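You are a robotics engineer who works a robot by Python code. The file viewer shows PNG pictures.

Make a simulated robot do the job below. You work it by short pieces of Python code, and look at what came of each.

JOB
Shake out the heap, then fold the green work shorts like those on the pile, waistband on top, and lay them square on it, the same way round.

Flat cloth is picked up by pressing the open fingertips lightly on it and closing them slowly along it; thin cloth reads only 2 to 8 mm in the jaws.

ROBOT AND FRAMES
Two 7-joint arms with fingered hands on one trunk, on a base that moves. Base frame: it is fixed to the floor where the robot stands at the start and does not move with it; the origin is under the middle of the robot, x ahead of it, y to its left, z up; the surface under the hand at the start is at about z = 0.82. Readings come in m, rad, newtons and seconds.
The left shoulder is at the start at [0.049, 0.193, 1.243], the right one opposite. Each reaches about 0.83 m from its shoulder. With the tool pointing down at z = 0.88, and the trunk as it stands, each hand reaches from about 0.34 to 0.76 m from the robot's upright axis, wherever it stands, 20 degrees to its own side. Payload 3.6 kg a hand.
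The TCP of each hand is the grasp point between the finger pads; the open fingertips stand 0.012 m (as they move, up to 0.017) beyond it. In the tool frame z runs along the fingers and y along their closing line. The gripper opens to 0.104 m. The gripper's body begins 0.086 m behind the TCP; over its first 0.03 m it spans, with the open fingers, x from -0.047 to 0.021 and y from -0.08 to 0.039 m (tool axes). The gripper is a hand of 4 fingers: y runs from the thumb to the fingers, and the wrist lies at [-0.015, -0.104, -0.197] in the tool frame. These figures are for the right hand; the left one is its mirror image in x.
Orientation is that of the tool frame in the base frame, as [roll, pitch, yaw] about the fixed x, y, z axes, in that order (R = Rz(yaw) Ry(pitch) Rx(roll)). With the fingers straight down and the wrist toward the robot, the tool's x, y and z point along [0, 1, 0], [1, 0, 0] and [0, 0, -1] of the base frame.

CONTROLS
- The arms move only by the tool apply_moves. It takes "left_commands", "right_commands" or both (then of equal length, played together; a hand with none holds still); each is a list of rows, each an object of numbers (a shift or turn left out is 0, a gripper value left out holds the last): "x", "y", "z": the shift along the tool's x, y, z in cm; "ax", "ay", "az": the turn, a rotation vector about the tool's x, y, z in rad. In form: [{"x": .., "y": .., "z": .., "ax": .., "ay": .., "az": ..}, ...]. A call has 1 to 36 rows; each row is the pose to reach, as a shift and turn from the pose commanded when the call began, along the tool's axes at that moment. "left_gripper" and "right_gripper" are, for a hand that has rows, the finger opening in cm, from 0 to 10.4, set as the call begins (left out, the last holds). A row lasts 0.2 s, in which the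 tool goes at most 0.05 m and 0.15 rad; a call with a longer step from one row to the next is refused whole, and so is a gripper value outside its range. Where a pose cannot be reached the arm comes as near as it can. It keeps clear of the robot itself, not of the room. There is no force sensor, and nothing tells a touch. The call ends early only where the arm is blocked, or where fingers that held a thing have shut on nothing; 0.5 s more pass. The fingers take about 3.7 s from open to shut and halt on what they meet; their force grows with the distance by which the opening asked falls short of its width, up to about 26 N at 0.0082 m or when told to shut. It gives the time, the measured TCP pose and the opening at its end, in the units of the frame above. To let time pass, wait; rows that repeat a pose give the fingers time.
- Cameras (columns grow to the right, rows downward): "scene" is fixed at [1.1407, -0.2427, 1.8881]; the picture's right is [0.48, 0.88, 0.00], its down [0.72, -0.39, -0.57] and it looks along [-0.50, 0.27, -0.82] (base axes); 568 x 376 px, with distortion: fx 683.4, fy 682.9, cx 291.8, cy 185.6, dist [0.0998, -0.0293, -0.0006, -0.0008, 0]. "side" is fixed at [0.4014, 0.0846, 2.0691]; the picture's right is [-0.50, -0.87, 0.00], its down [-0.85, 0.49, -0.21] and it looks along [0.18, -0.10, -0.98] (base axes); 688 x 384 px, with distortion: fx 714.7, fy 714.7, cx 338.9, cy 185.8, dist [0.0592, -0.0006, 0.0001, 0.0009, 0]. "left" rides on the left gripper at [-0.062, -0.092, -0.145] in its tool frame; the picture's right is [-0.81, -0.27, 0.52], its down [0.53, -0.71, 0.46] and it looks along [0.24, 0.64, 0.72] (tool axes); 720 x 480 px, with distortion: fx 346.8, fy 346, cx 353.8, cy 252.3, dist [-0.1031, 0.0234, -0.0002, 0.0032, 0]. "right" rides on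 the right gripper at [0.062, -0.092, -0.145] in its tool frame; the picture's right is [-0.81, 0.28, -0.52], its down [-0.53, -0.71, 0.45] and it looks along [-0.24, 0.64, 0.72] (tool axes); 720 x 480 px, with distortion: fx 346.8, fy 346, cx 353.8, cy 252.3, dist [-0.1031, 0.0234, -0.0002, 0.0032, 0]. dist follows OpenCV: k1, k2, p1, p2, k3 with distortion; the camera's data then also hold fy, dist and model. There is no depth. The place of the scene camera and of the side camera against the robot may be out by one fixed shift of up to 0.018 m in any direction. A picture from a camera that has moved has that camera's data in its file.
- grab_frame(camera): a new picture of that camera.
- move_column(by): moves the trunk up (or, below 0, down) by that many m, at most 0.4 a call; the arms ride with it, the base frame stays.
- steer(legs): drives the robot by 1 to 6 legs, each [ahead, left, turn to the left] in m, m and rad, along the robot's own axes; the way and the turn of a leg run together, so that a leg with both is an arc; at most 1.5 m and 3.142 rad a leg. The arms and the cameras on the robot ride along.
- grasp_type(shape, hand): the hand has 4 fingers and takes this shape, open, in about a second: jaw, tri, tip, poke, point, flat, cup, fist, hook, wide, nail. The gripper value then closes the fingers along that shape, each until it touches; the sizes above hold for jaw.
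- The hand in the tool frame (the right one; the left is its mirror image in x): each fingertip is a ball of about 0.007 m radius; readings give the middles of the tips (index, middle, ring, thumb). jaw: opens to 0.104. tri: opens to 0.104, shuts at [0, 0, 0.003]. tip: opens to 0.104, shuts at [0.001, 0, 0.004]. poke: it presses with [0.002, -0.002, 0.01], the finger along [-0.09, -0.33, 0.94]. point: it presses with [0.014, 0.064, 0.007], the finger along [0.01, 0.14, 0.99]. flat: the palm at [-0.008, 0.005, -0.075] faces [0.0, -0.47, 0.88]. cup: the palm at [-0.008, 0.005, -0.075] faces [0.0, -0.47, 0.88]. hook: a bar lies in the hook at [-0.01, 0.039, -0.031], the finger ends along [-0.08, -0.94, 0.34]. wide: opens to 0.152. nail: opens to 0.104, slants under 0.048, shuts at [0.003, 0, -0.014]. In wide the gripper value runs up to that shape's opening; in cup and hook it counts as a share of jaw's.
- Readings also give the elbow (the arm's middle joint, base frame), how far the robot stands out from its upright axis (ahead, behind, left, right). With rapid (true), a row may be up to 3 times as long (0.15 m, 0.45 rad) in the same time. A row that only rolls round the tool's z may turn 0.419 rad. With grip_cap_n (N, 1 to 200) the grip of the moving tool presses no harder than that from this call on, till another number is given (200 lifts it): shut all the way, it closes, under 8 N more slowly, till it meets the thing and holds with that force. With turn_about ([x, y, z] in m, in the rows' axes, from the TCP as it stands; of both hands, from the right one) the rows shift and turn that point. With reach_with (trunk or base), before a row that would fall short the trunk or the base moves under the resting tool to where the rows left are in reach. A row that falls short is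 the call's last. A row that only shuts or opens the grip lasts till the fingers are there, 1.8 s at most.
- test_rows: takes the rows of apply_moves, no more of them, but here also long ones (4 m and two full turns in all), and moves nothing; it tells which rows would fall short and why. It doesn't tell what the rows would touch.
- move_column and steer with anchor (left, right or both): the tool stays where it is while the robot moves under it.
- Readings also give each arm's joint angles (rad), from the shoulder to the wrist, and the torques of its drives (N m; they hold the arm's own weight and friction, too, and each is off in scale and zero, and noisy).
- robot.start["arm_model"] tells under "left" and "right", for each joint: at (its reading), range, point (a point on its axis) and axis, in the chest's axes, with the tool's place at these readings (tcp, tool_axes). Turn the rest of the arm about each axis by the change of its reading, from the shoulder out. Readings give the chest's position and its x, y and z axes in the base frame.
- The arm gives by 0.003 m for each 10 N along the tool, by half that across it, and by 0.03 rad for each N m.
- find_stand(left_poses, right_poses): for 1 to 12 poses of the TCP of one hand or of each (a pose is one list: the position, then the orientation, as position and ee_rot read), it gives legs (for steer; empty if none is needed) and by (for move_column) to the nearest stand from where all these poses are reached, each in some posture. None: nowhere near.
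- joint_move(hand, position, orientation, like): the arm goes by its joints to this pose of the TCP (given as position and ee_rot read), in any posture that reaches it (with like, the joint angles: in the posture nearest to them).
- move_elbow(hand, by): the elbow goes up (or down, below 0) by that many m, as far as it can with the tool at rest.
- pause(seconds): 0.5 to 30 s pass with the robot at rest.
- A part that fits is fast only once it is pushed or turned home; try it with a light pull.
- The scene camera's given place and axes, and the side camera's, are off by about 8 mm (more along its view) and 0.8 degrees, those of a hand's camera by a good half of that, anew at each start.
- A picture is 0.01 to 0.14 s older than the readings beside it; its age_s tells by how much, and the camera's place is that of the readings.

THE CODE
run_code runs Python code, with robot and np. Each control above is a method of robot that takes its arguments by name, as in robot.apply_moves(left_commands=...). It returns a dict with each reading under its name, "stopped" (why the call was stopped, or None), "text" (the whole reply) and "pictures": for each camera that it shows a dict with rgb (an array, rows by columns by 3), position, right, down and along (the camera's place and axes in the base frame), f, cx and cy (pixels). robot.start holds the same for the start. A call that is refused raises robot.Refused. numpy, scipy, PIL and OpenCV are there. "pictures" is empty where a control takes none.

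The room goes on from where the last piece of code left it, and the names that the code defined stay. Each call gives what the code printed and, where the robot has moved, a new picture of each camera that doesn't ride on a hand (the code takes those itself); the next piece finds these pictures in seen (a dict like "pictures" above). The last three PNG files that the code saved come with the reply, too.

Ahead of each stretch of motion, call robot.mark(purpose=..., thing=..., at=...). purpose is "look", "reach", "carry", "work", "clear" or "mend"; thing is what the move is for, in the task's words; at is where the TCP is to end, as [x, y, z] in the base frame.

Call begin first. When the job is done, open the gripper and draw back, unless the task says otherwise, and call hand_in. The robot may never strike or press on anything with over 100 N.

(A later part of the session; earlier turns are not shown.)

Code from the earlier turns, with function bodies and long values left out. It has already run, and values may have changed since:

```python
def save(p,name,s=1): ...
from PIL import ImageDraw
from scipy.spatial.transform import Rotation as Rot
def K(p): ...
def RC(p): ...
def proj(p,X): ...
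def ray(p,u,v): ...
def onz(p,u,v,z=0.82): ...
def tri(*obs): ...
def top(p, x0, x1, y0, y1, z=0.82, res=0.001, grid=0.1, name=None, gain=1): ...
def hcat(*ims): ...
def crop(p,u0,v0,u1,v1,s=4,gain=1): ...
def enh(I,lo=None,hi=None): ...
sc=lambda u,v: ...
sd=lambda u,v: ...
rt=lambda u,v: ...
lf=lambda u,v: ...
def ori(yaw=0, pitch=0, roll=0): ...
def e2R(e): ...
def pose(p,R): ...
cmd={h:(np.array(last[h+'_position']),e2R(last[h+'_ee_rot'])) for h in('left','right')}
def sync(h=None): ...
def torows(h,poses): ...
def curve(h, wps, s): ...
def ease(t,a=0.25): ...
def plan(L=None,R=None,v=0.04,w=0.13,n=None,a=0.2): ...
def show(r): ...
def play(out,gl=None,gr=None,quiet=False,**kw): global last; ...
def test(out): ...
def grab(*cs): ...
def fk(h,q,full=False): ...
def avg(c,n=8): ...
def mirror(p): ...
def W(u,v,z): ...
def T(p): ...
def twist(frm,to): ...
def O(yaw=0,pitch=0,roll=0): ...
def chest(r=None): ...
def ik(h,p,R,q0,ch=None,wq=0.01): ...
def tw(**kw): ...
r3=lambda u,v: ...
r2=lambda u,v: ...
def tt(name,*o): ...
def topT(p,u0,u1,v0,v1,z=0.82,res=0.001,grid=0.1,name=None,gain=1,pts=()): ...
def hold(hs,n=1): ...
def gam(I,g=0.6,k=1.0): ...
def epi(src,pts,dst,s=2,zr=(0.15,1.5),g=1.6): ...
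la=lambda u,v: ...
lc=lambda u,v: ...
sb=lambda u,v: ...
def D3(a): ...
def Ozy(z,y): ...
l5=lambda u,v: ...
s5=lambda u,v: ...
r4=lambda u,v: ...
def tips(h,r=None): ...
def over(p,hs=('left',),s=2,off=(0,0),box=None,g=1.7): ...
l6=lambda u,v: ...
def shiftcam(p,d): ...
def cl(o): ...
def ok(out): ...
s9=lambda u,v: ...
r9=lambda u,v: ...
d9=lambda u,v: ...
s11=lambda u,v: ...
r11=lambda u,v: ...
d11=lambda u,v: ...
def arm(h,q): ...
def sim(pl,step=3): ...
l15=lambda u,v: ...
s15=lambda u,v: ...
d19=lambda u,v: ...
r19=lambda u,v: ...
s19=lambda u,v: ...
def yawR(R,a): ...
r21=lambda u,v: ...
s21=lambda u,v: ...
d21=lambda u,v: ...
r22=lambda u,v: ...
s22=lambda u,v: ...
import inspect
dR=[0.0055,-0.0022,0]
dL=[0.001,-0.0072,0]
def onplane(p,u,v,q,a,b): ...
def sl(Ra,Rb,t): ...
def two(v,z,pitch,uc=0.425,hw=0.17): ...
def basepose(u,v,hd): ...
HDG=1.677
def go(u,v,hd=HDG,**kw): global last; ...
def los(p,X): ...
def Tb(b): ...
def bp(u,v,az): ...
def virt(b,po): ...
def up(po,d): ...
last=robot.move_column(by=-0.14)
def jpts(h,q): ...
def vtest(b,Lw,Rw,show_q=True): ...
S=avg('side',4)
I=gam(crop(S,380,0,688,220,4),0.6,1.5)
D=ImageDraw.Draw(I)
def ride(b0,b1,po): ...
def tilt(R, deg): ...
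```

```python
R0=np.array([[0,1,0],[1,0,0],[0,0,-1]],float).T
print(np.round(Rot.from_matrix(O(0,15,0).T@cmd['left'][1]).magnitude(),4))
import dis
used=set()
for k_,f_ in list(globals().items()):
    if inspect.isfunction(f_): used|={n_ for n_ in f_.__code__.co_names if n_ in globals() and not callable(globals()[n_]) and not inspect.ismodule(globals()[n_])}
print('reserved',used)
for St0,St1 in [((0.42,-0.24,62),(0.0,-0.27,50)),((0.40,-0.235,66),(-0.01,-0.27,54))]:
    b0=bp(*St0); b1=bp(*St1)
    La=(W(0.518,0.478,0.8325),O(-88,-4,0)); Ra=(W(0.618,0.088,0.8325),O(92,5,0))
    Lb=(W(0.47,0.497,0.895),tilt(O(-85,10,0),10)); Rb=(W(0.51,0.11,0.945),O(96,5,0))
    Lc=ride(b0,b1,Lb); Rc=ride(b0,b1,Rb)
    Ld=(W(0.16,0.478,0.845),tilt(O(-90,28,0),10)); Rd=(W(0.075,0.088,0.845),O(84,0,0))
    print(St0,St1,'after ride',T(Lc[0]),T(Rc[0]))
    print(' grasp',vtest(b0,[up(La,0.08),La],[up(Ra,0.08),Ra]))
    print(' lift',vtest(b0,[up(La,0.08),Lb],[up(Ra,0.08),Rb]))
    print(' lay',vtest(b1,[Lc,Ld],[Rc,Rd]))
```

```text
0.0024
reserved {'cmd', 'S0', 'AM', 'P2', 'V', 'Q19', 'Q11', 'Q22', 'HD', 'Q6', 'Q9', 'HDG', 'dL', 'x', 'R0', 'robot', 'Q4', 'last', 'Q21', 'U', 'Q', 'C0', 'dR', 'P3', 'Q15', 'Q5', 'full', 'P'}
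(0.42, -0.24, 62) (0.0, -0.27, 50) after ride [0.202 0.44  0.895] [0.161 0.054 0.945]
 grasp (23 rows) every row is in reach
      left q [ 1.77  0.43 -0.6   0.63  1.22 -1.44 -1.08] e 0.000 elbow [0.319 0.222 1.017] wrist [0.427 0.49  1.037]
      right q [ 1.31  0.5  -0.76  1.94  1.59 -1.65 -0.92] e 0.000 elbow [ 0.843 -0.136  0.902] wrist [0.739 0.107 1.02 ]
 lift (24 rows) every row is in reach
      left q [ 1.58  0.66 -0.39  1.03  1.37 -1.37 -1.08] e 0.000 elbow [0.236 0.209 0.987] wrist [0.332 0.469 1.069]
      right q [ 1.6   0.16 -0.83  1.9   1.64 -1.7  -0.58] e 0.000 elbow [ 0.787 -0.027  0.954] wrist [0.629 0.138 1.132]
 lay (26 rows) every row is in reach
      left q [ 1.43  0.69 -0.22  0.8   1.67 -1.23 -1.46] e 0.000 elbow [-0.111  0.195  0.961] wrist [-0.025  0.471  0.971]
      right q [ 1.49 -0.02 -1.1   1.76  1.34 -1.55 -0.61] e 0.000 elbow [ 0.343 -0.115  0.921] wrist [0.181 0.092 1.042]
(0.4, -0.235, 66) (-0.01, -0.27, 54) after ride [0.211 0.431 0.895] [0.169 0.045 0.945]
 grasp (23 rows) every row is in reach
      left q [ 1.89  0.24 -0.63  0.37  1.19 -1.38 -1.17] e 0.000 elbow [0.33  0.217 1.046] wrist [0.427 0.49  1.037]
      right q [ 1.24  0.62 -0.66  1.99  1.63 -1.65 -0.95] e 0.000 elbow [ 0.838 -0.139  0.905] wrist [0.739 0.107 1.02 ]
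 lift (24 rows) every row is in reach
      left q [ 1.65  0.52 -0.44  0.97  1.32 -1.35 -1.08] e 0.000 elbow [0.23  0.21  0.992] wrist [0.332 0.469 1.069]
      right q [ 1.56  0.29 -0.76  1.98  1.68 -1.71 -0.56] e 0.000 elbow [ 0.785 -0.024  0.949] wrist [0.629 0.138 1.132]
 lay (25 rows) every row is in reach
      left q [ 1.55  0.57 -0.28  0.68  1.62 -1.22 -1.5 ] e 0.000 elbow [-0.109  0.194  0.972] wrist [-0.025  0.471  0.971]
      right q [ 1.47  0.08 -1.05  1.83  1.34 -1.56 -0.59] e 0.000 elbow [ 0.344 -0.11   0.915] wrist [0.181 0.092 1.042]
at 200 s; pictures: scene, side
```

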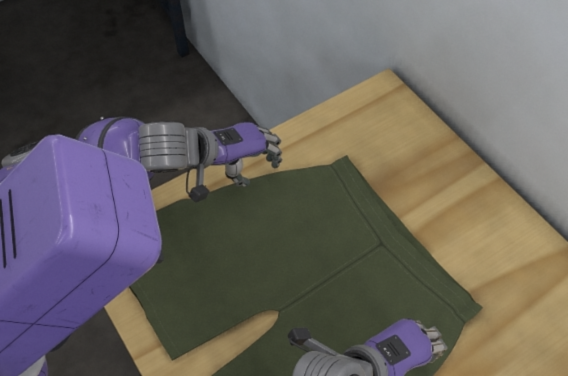

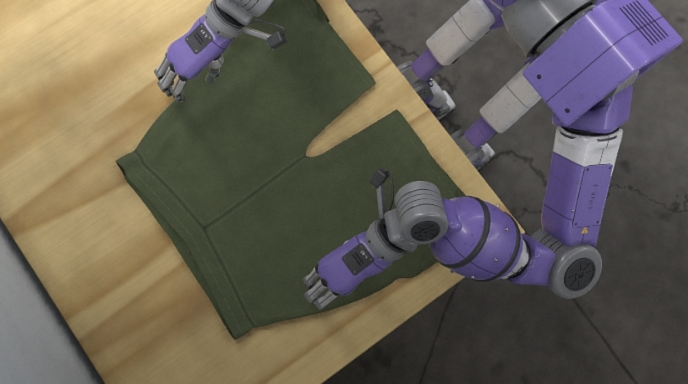

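```python
def goaz(u,v,az,**kw): go(u,v,HDG+np.radians(az-90),**kw)
robot.mark(purpose='reach',thing='right edge of the green work shorts (waistband corner and hem corner)',at=W(0.518,0.478,0.83).tolist())
goaz(0.42,-0.248,62)
PA={c:avg(c,6) for c in ['scene','side','left','right']}
PA['left']=shiftcam(PA['left'],dL); PA['right']=shiftcam(PA['right'],dR)
hcat(gam(crop(PA['left'],0,0,720,480,1),0.8,1.5),gam(crop(PA['right'],0,0,720,480,1),0.8,1.5)).save('c.png')
print(T(last['left_elbow']),T(last['right_elbow']))
```

```text
leg [ 0.004 -0.096 -0.492]
None base [ 0.422 -0.247  0.   ] 1.178 L [0.514 0.337 0.91 ] R [0.865 0.146 0.91 ]
[0.188 0.152 0.923] [ 0.882 -0.225  0.915]
at 202 s; pictures: scene, side, c.png
```

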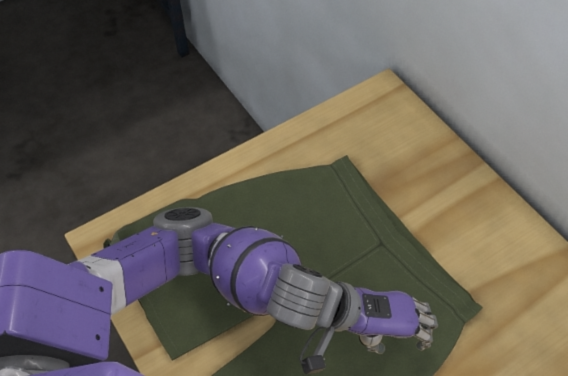

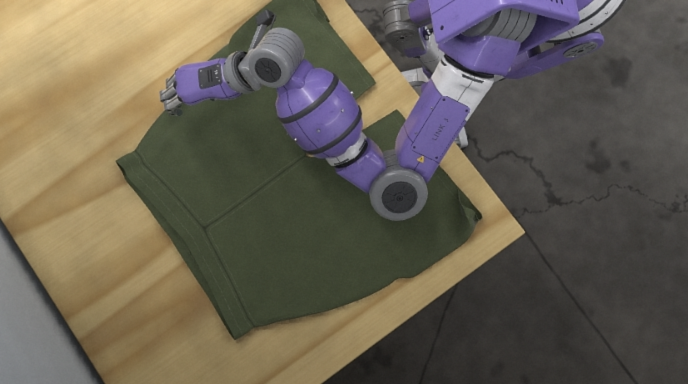

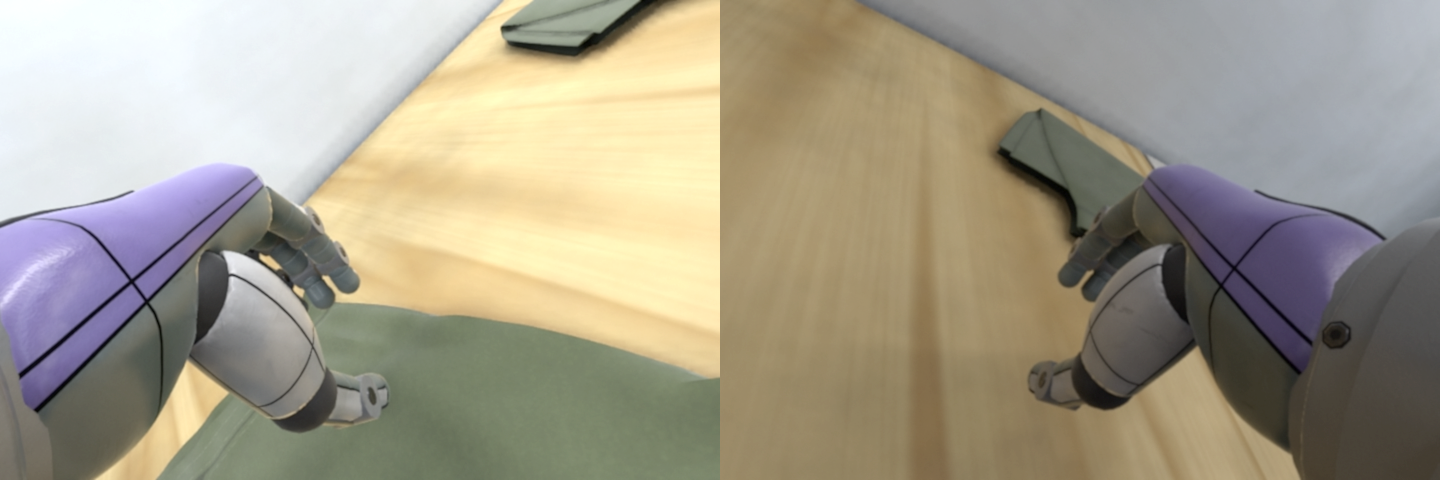

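```python
La=(W(0.518,0.478,0.8325),O(-88,-4,0)); Ra=(W(0.618,0.088,0.8325),O(92,5,0))
pl=plan(L=[up(La,0.055)],R=[up(Ra,0.065)])
def elb(pl,step=3):
    for h in pl:
        q=np.array(last[h+'_joint angles']); E=[]
        for i in list(range(0,len(pl[h]),step))+[len(pl[h])-1]:
            q,e,e2=ik(h,*pl[h][i],q); E.append(T(jpts(h,q)[3]))
        E=np.array(E); print(h,'elbow min z',E[E[:,2].argmin()],'end',E[-1],'q',np.round(q,2),'e %.3f'%e)
elb(pl)
if ok(pl):
    play(pl,gl=3.4,gr=3.4)
    PB={c:avg(c,6) for c in ['scene','side','left','right']}
    PB['left']=shiftcam(PB['left'],dL); PB['right']=shiftcam(PB['right'],dR)
    hcat(over(PB['left'],('left',),1,g=1.5),over(PB['right'],('right',),1,g=1.5)).save('c.png')
    hcat(topT(PB['left'],0.40,0.70,0.33,0.6,0.824,0.0005,0.05,gain=1.3),topT(PB['right'],0.42,0.72,-0.02,0.25,0.824,0.0005,0.05,gain=1.6)).save('a.png')
    print(T(last['left_elbow']),T(last['right_elbow']))
```

```text
left elbow min z [0.188 0.152 0.923] end [0.327 0.222 1.05 ] q [ 1.89  0.43 -0.6   0.58  1.21 -1.52 -1.07] e 0.000
right elbow min z [ 0.883 -0.226  0.915] end [ 0.845 -0.112  0.929] q [ 1.44  0.44 -0.71  1.93  1.68 -1.73 -0.8 ] e 0.000
t=206.7 stopped: None
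  left [0.864 0.227 0.888] err [0.5 0.3 0.2] rot err 0.003 open 0.0355 q [ 1.9   0.44 -0.65  0.58  1.26 -1.51 -1.06]
  right [ 1.001 -0.152  0.898] err [ 0.2 -0.   0.1] rot err 0.004 open 0.0342 q [ 1.48  0.47 -0.76  1.93  1.72 -1.69 -0.8 ]
[0.326 0.222 1.052] [ 0.854 -0.114  0.938]
at 207 s; pictures: scene, side, c.png, a.png
```

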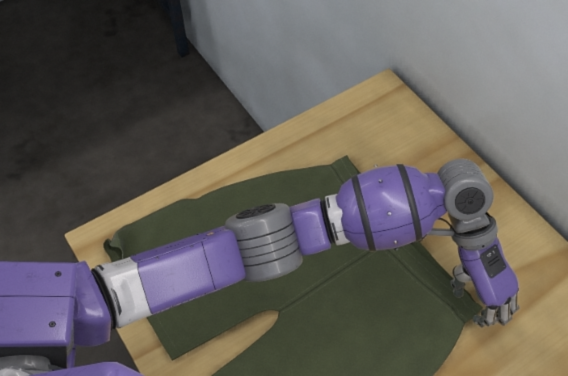

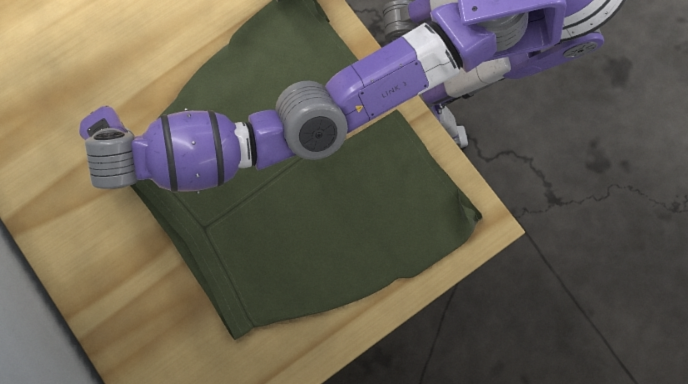

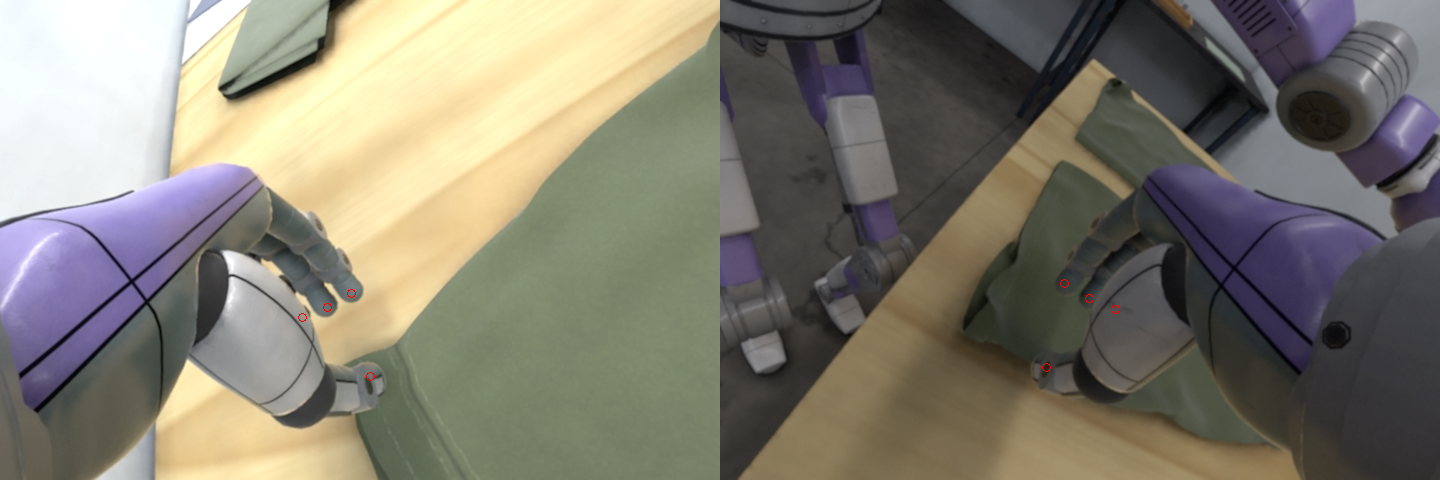

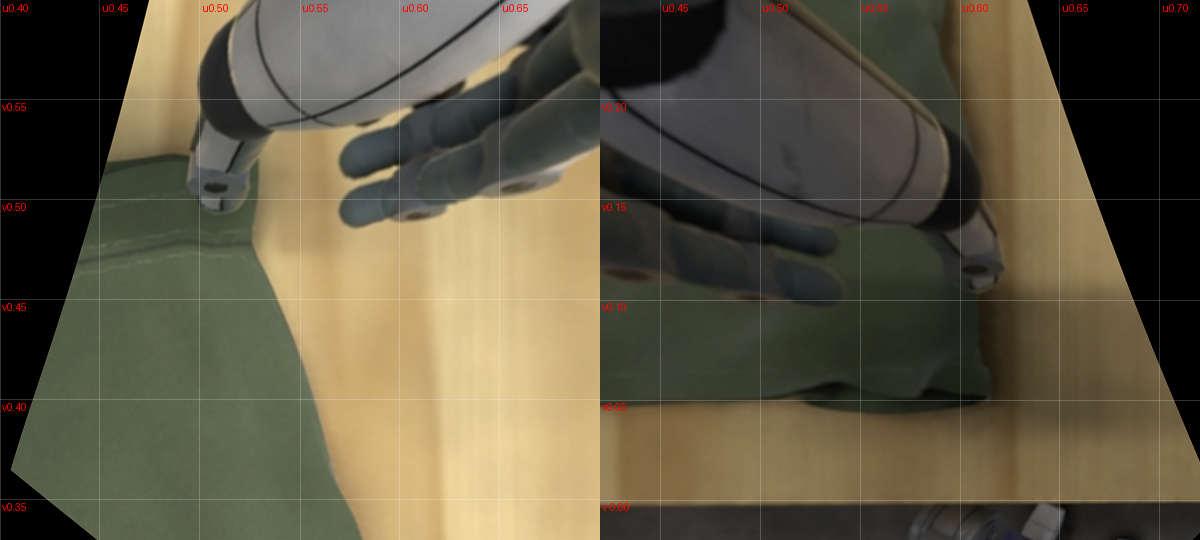

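```python
gam(crop(PB['right'],220,200,560,480,4),0.55,2.2).save('a.png')
epi(PB['right'],[(243,328),(249,338),(283,345),(298,243),(268,295)],PB['side'],2,(0.15,0.35),1.5).crop((400,0,800,200)).resize((1200,600)).save('b.png')
```

```text
at 207 s; pictures: a.png, b.png
```

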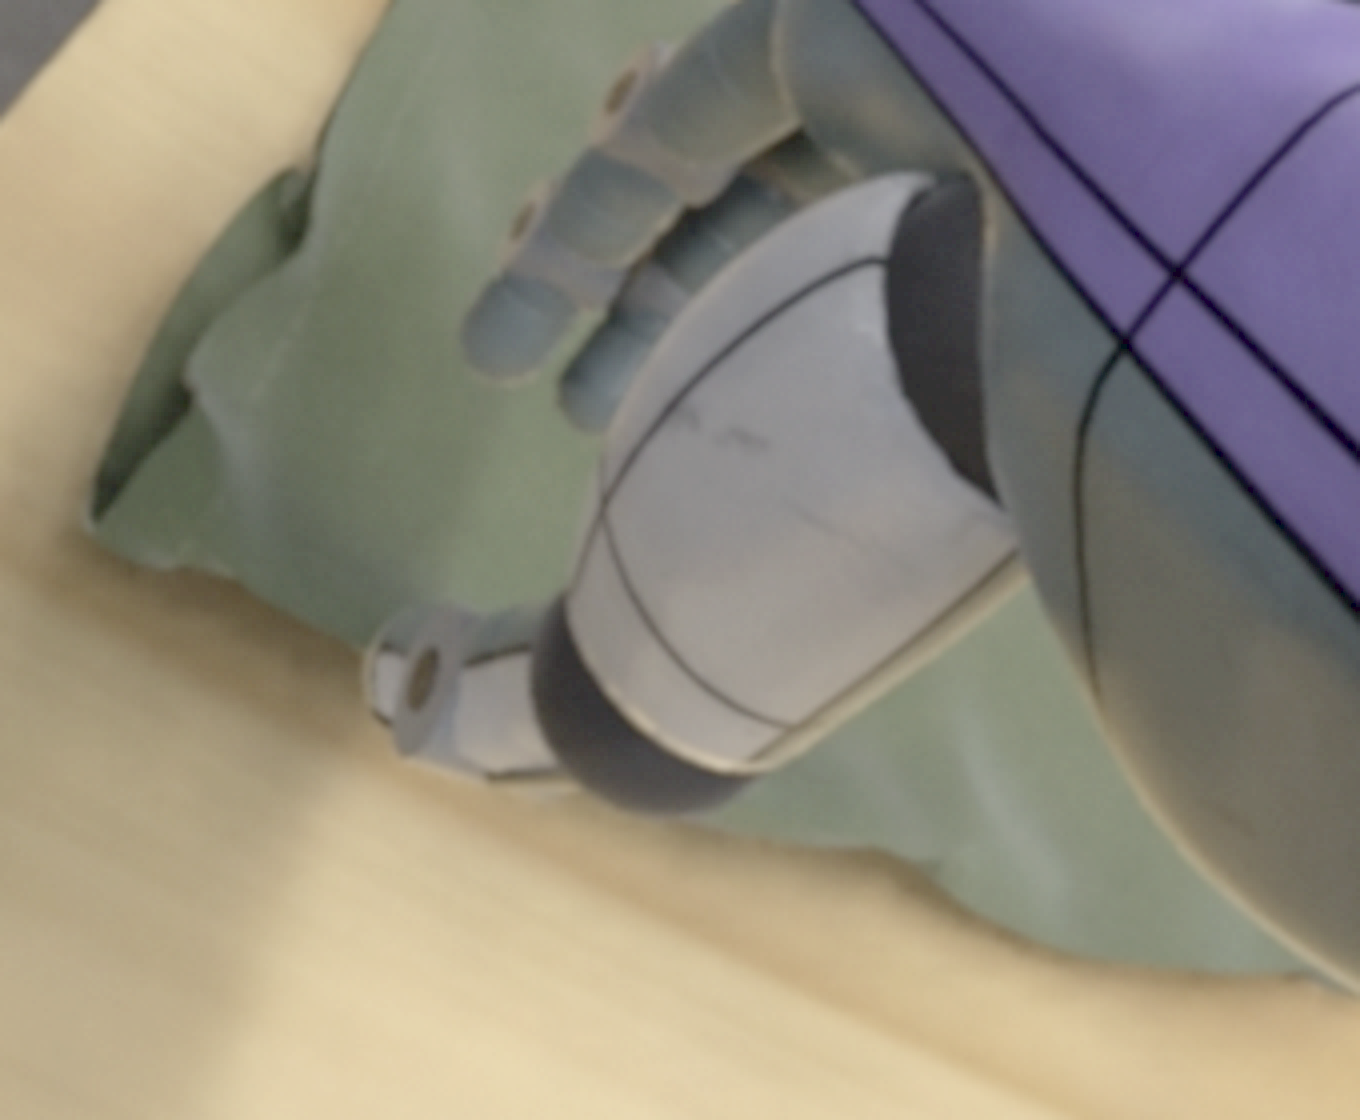

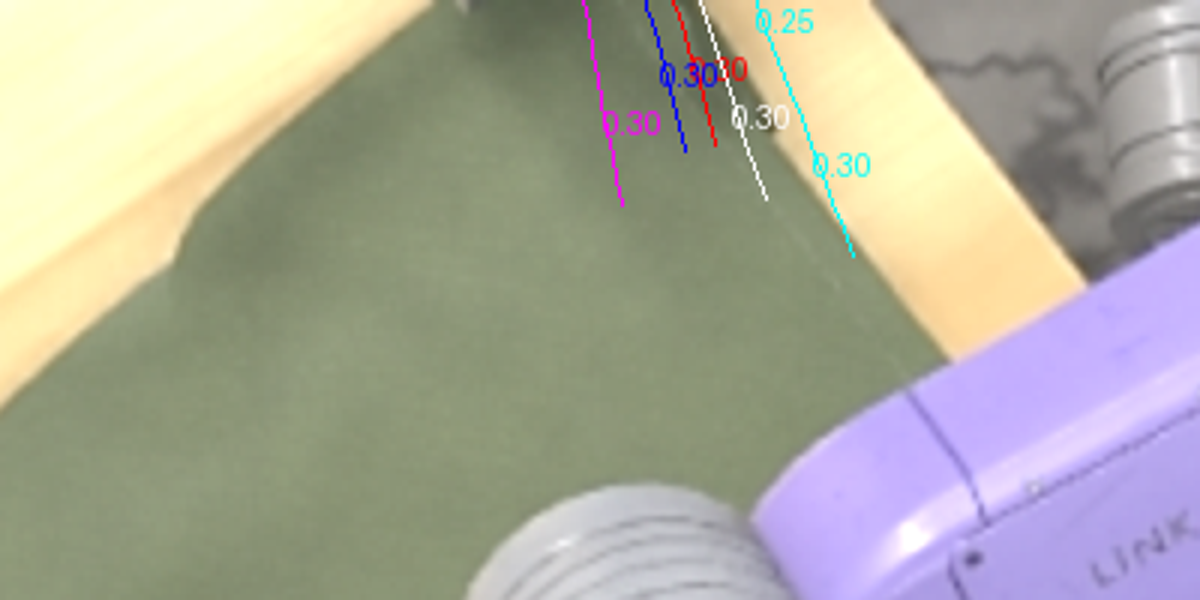

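```python
La=(W(0.519,0.486,0.8325),O(-88,-4,0)); Ra=(W(0.611,0.085,0.8325),O(92,5,0))
pl=plan(L=[up(La,0.02),La],R=[up(Ra,0.025),Ra],v=0.018)
elb(pl)
if ok(pl):
    play(pl)
    PC={c:avg(c,3) for c in ['left','right']}
    hcat(gam(crop(PC['left'],220,200,500,480,2),0.7,1.5),gam(crop(PC['right'],220,200,500,480,2),0.6,2)).save('a.png')
    print(T(tips('left')[0]),T(tips('left')[3]),T(tips('right')[0]),T(tips('right')[3]))
```

```text
left elbow min z [0.329 0.222 1.053] end [0.359 0.218 1.062] q [ 1.94  0.33 -0.65  0.24  1.25 -1.38 -1.28] e 0.000
right elbow min z [ 0.846 -0.138  0.91 ] end [ 0.846 -0.138  0.91 ] q [ 1.35  0.49 -0.82  1.92  1.6  -1.61 -0.92] e 0.000
t=208.1 stopped: None
  left [0.864 0.234 0.834] err [ 0.3 -0.5  1. ] rot err 0.003 open 0.0356 q [ 1.93  0.34 -0.64  0.26  1.24 -1.38 -1.27]
  right [ 0.994 -0.156  0.834] err [ 0.2 -0.2  1.6] rot err 0.004 open 0.0347 q [ 1.35  0.49 -0.82  1.92  1.6  -1.61 -0.91]
[0.543 0.481 0.828] [0.495 0.484 0.831] [0.587 0.078 0.833] [0.636 0.086 0.829]
at 208 s; pictures: scene, side, a.png
```

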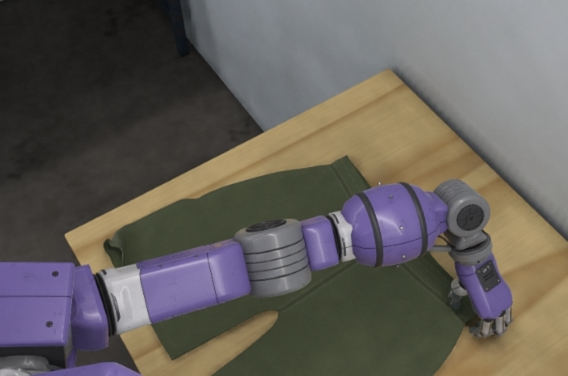

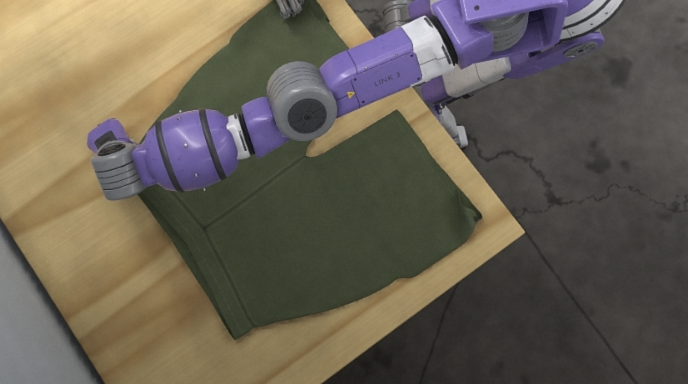

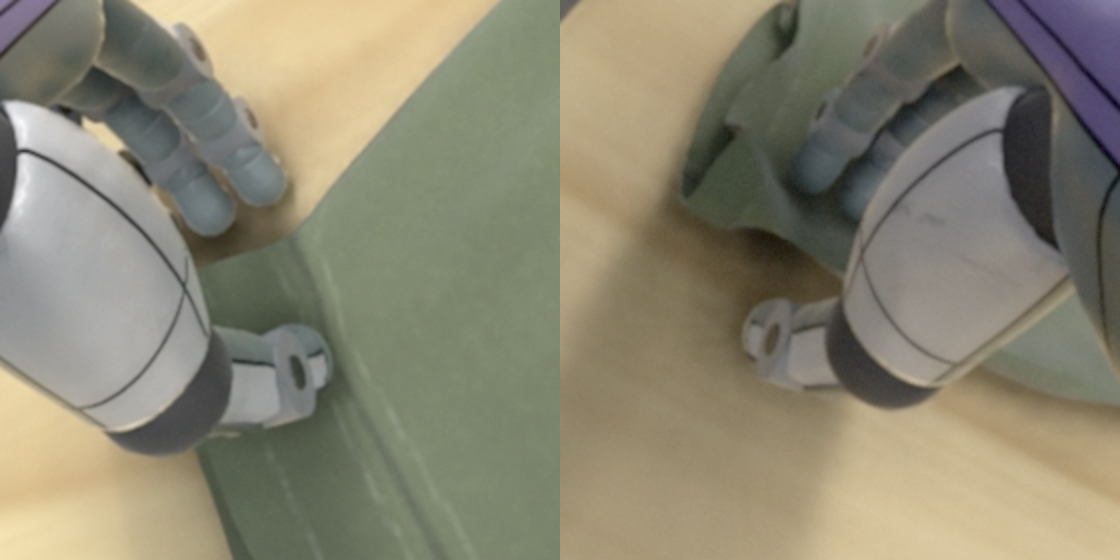

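```python
play(hold(['left','right'],1),gl=0,gr=0)
PC={c:avg(c,3) for c in ['left','right']}
hcat(gam(crop(PC['left'],220,200,500,480,2),0.7,1.5),gam(crop(PC['right'],220,200,500,480,2),0.6,2)).save('a.png')
print(last['left_fingertips'],last['right_fingertips'])
```

```text
t=210.5 stopped: None
  left [0.864 0.234 0.834] err [-0.3 -0.3  1. ] rot err 0.004 open 0.0 q [ 1.93  0.34 -0.64  0.26  1.24 -1.38 -1.27]
  right [ 0.994 -0.155  0.834] err [0.2 0.3 1. ] rot err 0.003 open 0.0 q [ 1.35  0.49 -0.82  1.92  1.6  -1.61 -0.91]
[[-0.0071, 0.0029, 0.0037], [0.0126, -0.0002, 0.0037], [0.0271, -0.0002, 0.0003], [-0.0002, -0.0079, 0.0028]] [[0.0075, 0.0032, 0.0041], [-0.0128, -0.0011, 0.0029], [-0.0277, 0.0005, 0.0011], [-0.0002, -0.0068, 0.004]]
at 211 s; pictures: scene, side, a.png
```

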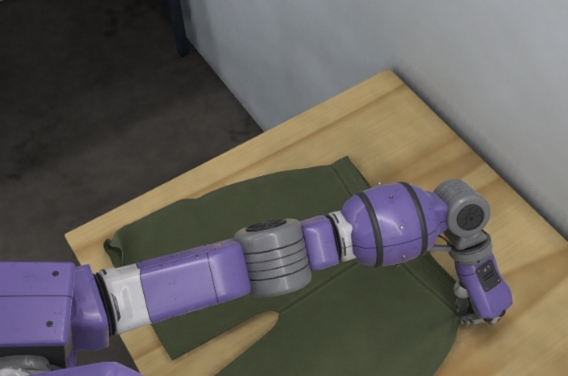

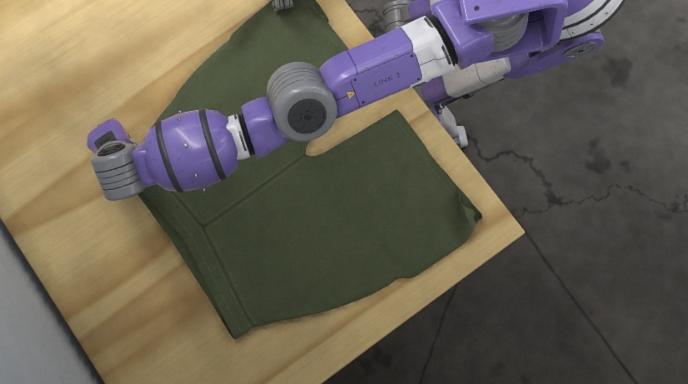

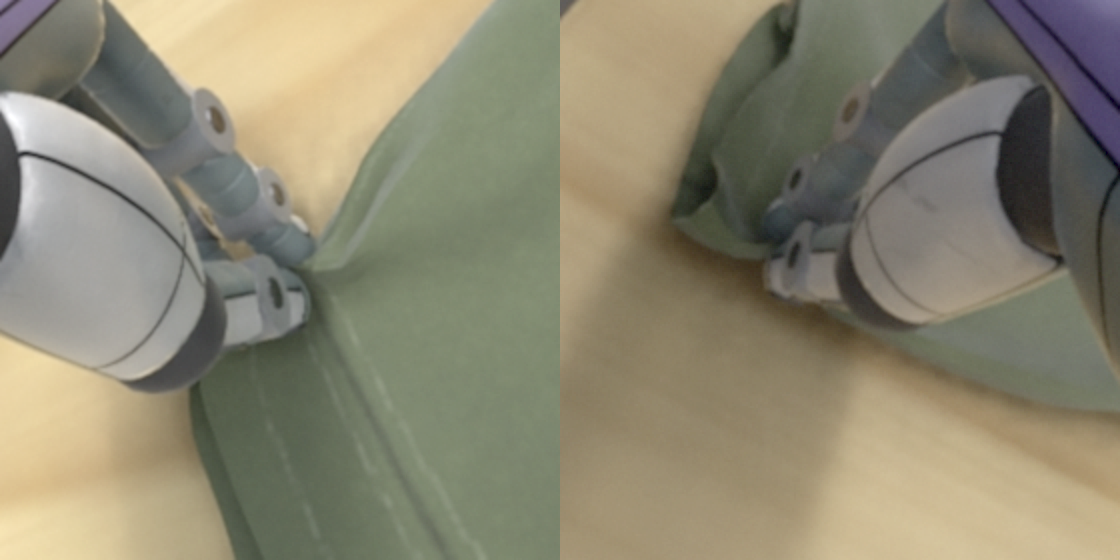

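```python
Lb=(W(0.475,0.503,0.895),tilt(O(-85,10,0),10)); Rb=(W(0.515,0.108,0.945),O(96,5,0))
Lm=(W(0.512,0.488,0.858),tilt(O(-87,0,0),3)); Rm=(W(0.593,0.088,0.872),O(93,5,0))
pl=plan(L=[Lm,Lb],R=[Rm,Rb],v=0.018)
elb(pl)
if ok(pl):
    robot.mark(purpose='work',thing='fold the green work shorts lengthwise, right leg onto left leg',at=W(0.075,0.085,0.845).tolist())
    play(pl)
    PC={c:avg(c,3) for c in ['left','right']}
    hcat(gam(crop(PC['left'],0,0,720,480,1),0.7,1.5),gam(crop(PC['right'],0,0,720,480,1),0.6,2)).save('b.png')
    hcat(gam(crop(PC['left'],220,200,500,480,2),0.7,1.5),gam(crop(PC['right'],220,200,500,480,2),0.6,2)).save('a.png')
```

```text
left elbow min z [0.248 0.208 1.001] end [0.248 0.208 1.001] q [ 1.65  0.64 -0.44  0.91  1.39 -1.35 -1.14] e 0.000
right elbow min z [ 0.845 -0.136  0.911] end [ 0.794 -0.036  0.963] q [ 1.63  0.18 -0.86  1.87  1.67 -1.67 -0.61] e 0.000
t=213.2 stopped: None
  left [0.819 0.247 0.895] err [0.5 0.1 0.3] rot err 0.004 open 0.0 q [ 1.66  0.66 -0.48  0.92  1.43 -1.33 -1.14]
  right [ 0.896 -0.142  0.945] err [ 0.   0.2 -0.1] rot err 0.004 open 0.0 q [ 1.67  0.21 -0.91  1.87  1.7  -1.62 -0.61]
at 214 s; pictures: scene, side, b.png, a.png
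```

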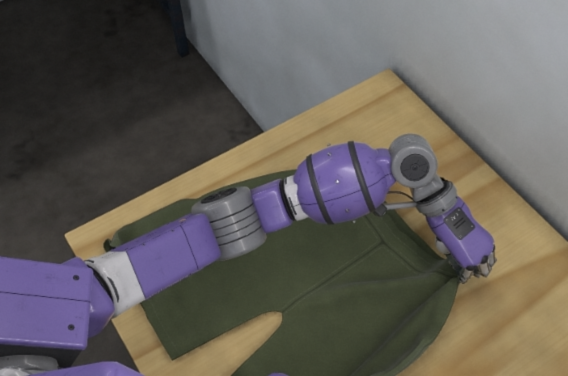

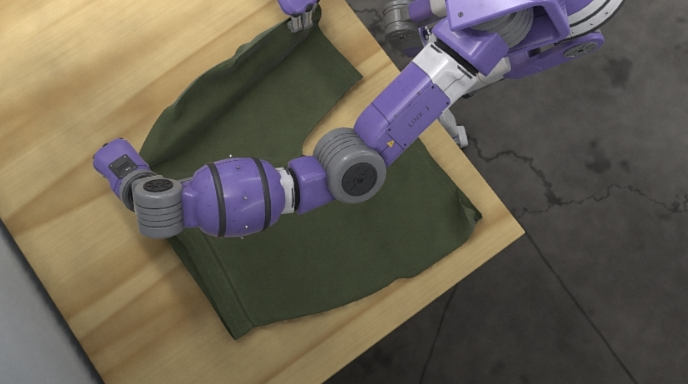

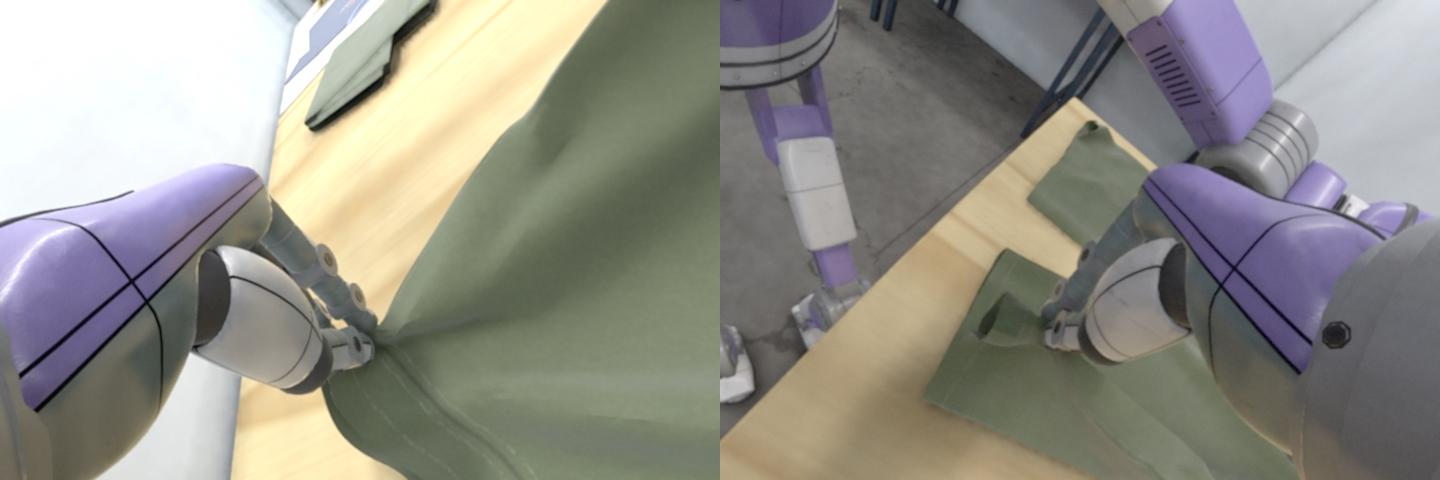

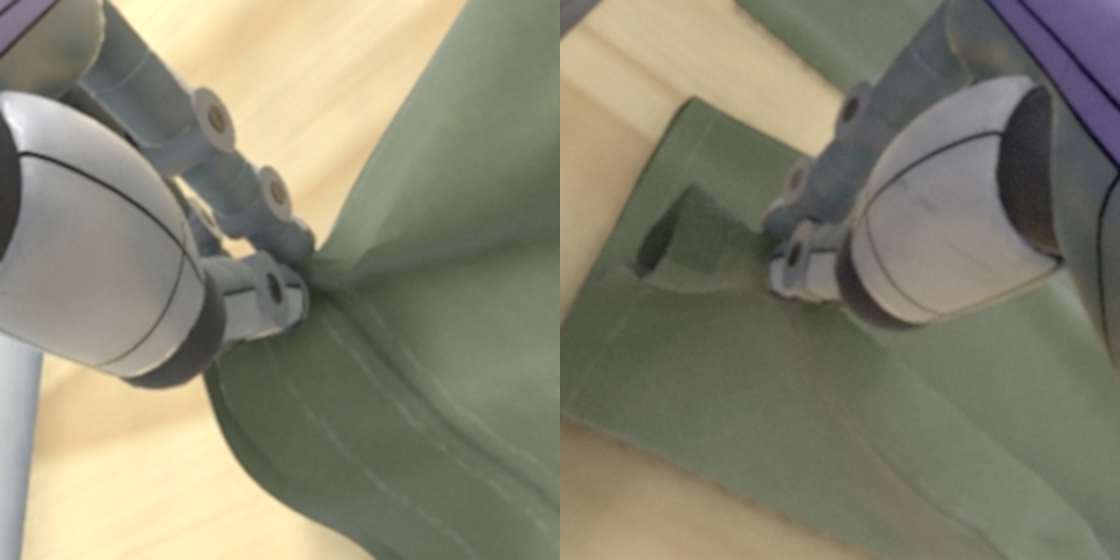

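```python
Lb=(W(0.468,0.506,0.915),tilt(O(-85,16,0),10)); Rb=(W(0.503,0.101,0.98),O(96,3,0))
pl=plan(L=[Lb],R=[Rb],v=0.02)
b_now=last['robot x, y, heading']; b1=bp(0.0,-0.268,50)
print('after ride',T(ride(b_now,b1,Lb)[0]),T(ride(b_now,b1,Rb)[0]))
elb(pl)
if ok(pl):
    play(pl,quiet=True)
    print(T(last['left_elbow']),T(last['right_elbow']))
    goaz(0.0,-0.268,50)
    PC={c:avg(c,3) for c in ['left','right','scene','side']}
    hcat(gam(crop(PC['left'],0,0,720,480,1),0.7,1.5),gam(crop(PC['right'],0,0,720,480,1),0.6,2)).save('b.png')
    hcat(topT(PC['side'],-0.05,0.65,-0.05,0.65,0.825,0.001,gain=1.3),topT(PC['scene'],-0.05,0.65,-0.05,0.65,0.825,0.001,gain=1.4)).save('a.png')
```

```text
after ride [0.193 0.462 0.915] [0.148 0.058 0.98 ]
left elbow min z [0.243 0.208 1.005] end [0.238 0.208 1.006] q [ 1.65  0.67 -0.42  0.89  1.51 -1.34 -1.2 ] e 0.000
right elbow min z [ 0.801 -0.032  0.981] end [ 0.795 -0.02   0.999] q [ 1.76  0.16 -0.9   1.88  1.73 -1.65 -0.51] e 0.000
[0.239 0.208 1.006] [ 0.806 -0.022  1.011]
leg [-0.252  0.34  -0.197]
None base [-0.002 -0.273  0.   ] 0.981 L [0.191 0.458 0.915] R [0.147 0.054 0.98 ]
at 219 s; pictures: scene, side, b.png, a.png
```

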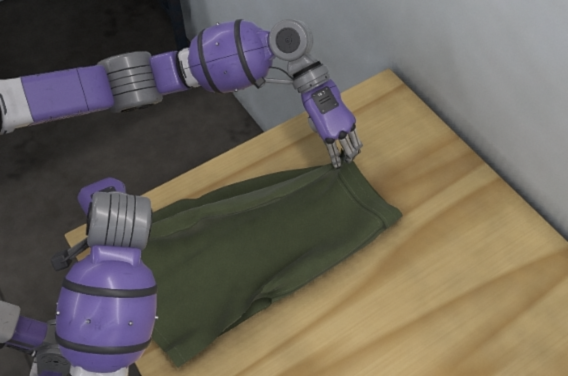

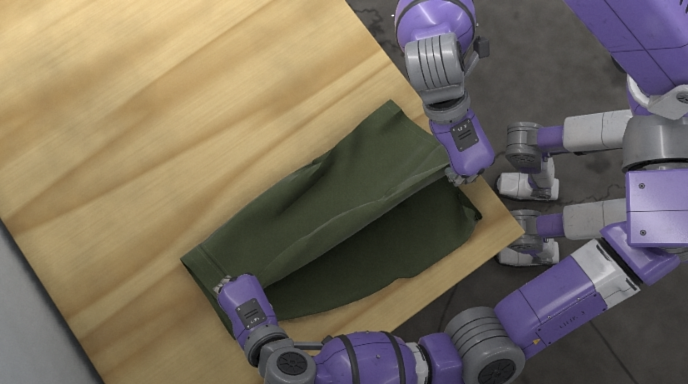

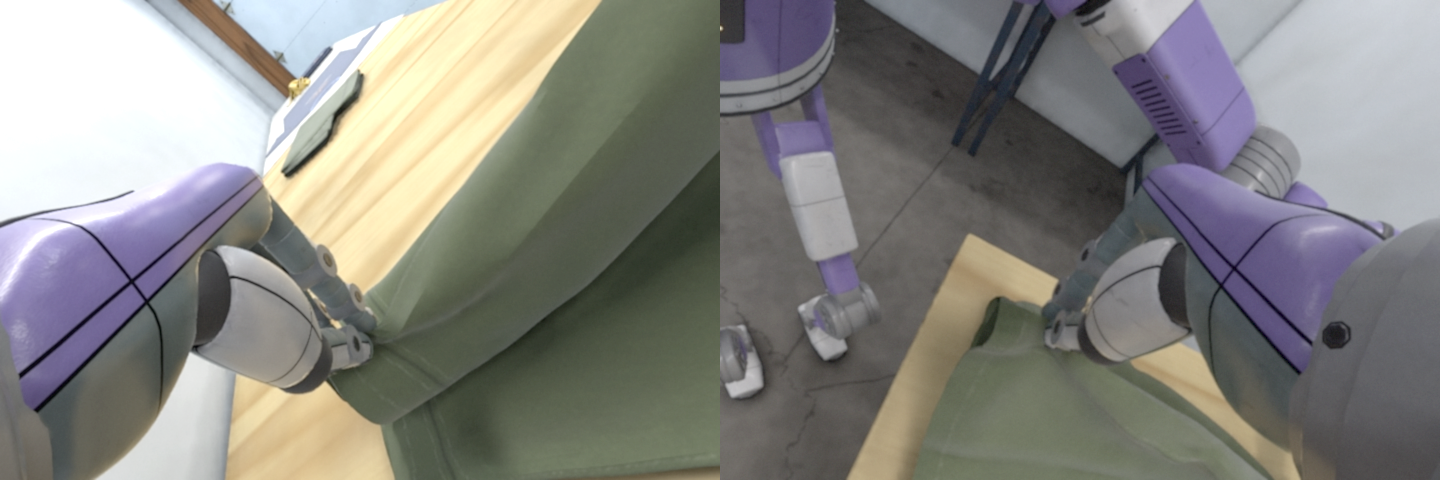

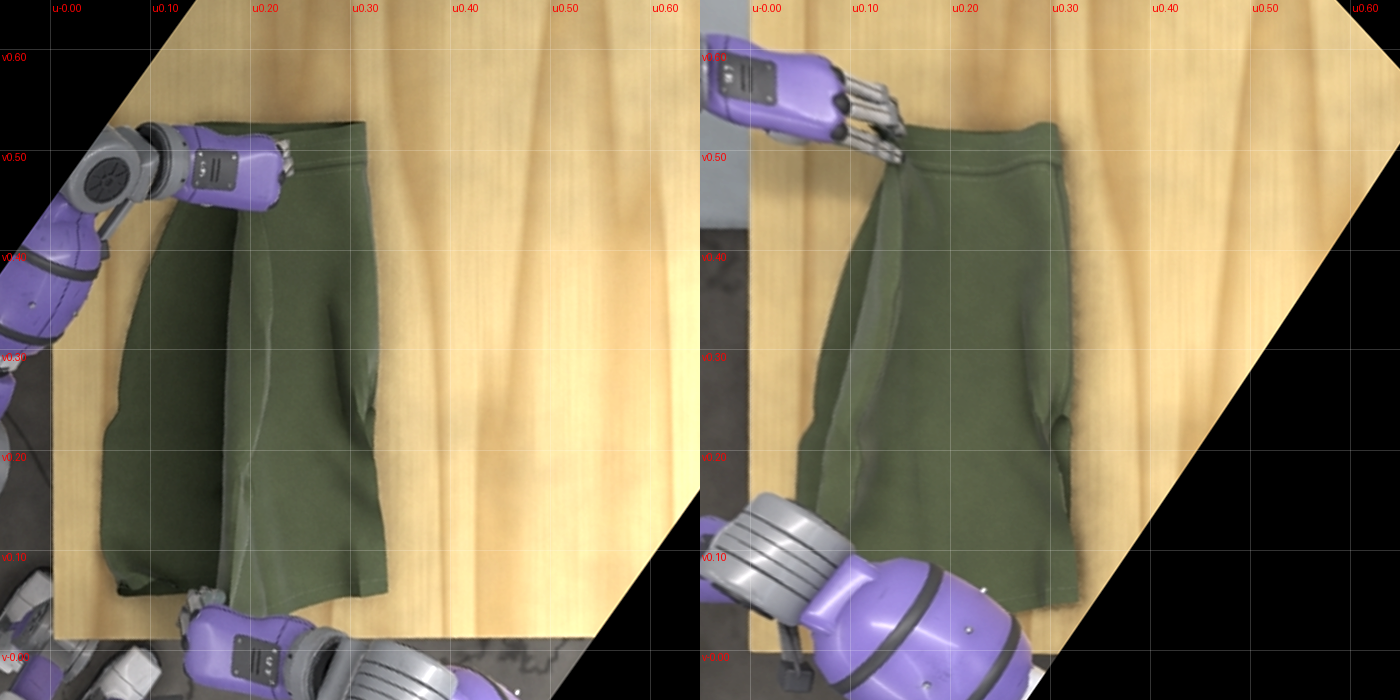

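```python
Ld=(W(0.146,0.486,0.846),tilt(O(-90,38,0),8)); Rd=(W(0.052,0.086,0.856),O(84,-6,0))
Lm=(W(0.162,0.476,0.88),sl(cmd['left'][1],Ld[1],0.6)); Rm=(W(0.088,0.074,0.91),sl(cmd['right'][1],Rd[1],0.6))
pl=plan(L=[Lm,Ld],R=[Rm,Rd],v=0.025)
elb(pl)
print(np.round([np.linalg.norm(a[0]-b[0]) for a,b in zip(pl['left'],pl['right'])],3))
if ok(pl):
    play(pl)
    print(T(last['left_elbow']),T(last['right_elbow']))
    PC={c:avg(c,3) for c in ['left','right','scene','side']}
    hcat(gam(crop(PC['left'],0,0,720,480,1),0.7,1.5),gam(crop(PC['right'],0,0,720,480,1),0.6,2)).save('b.png')
    hcat(topT(PC['side'],-0.05,0.45,-0.02,0.6,0.83,0.0008,gain=1.4),topT(PC['scene'],-0.05,0.45,-0.02,0.6,0.83,0.0008,gain=1.5)).save('a.png')
```

```text
left elbow min z [-0.106  0.203  0.984] end [-0.091  0.205  0.99 ] q [ 1.58  0.63 -0.15  0.4   1.78 -1.36 -1.75] e 0.000
right elbow min z [ 0.348 -0.085  0.974] end [ 0.348 -0.085  0.974] q [ 1.7  -0.05 -1.28  1.75  1.41 -1.44 -0.47] e 0.000
[0.411 0.411 0.41  0.41  0.41  0.41  0.411 0.411]
t=220.7 stopped: None
  left [0.492 0.198 0.847] err [-0.3 -0.6  0.9] rot err 0.004 open 0.0 q [ 1.58  0.63 -0.15  0.4   1.78 -1.36 -1.75]
  right [ 0.438 -0.209  0.855] err [-0.  -0.5 -0.6] rot err 0.005 open 0.0 q [ 1.75 -0.04 -1.33  1.75  1.45 -1.39 -0.46]
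[-0.092  0.205  0.99 ] [ 0.354 -0.082  0.988]
at 221 s; pictures: scene, side, b.png, a.png
```

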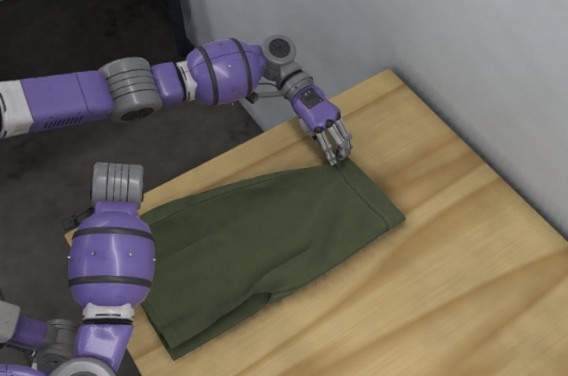

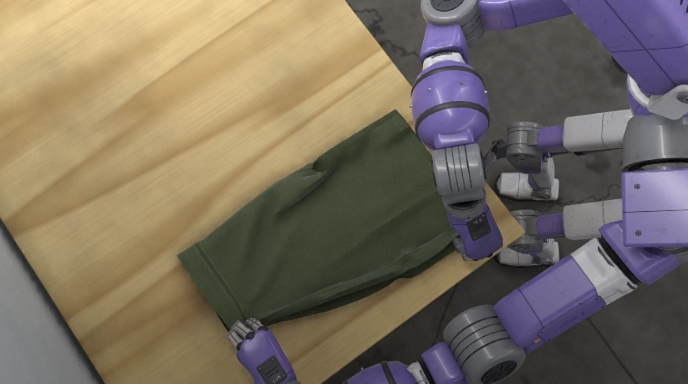

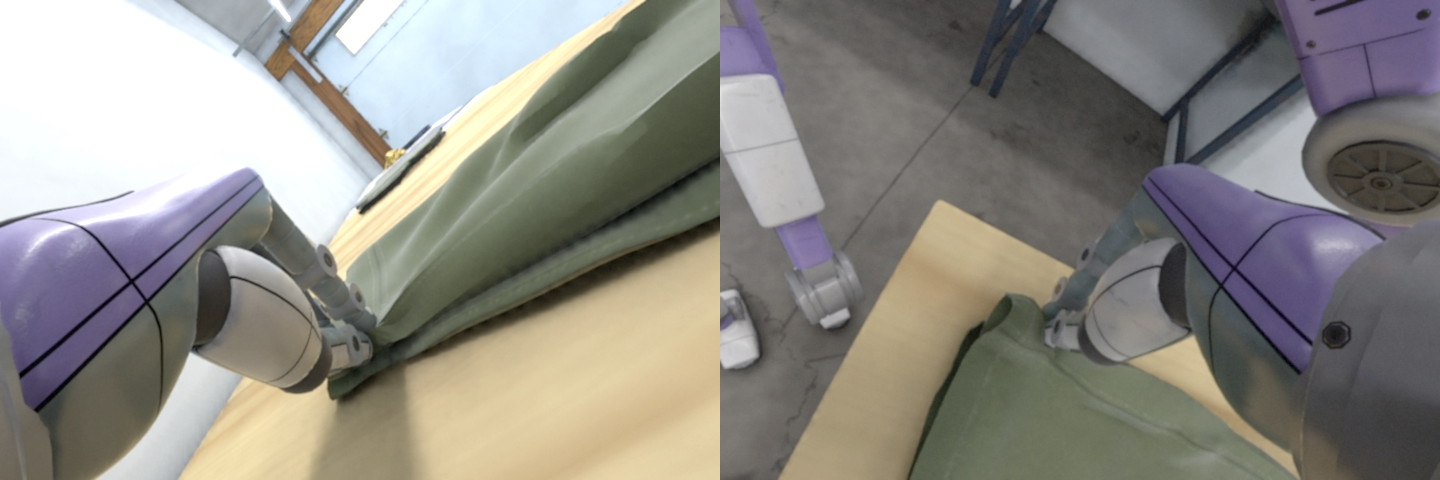

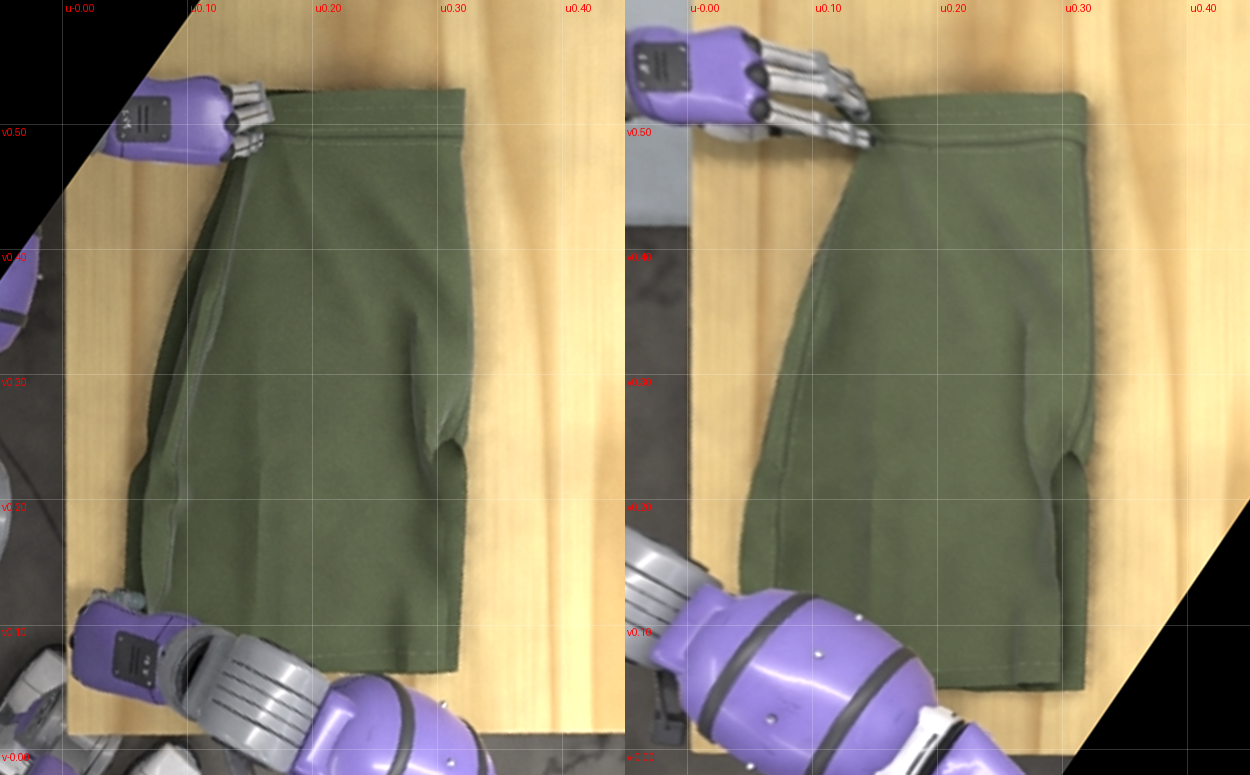

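```python
PC={c:avg(c,8) for c in ['left','right','scene','side']}
gam(crop(PC['left'],290,150,720,430,3),0.6,1.6).save('a.png')
gam(crop(PC['right'],170,260,570,480,3),0.55,2.2).save('b.png')
hcat(gam(crop(PC['side'],170,230,330,370,5),0.6,1.8),gam(crop(PC['scene'],290,120,420,250,5),0.6,1.8)).save('c.png')
```

```text
at 221 s; pictures: a.png, b.png, c.png
```

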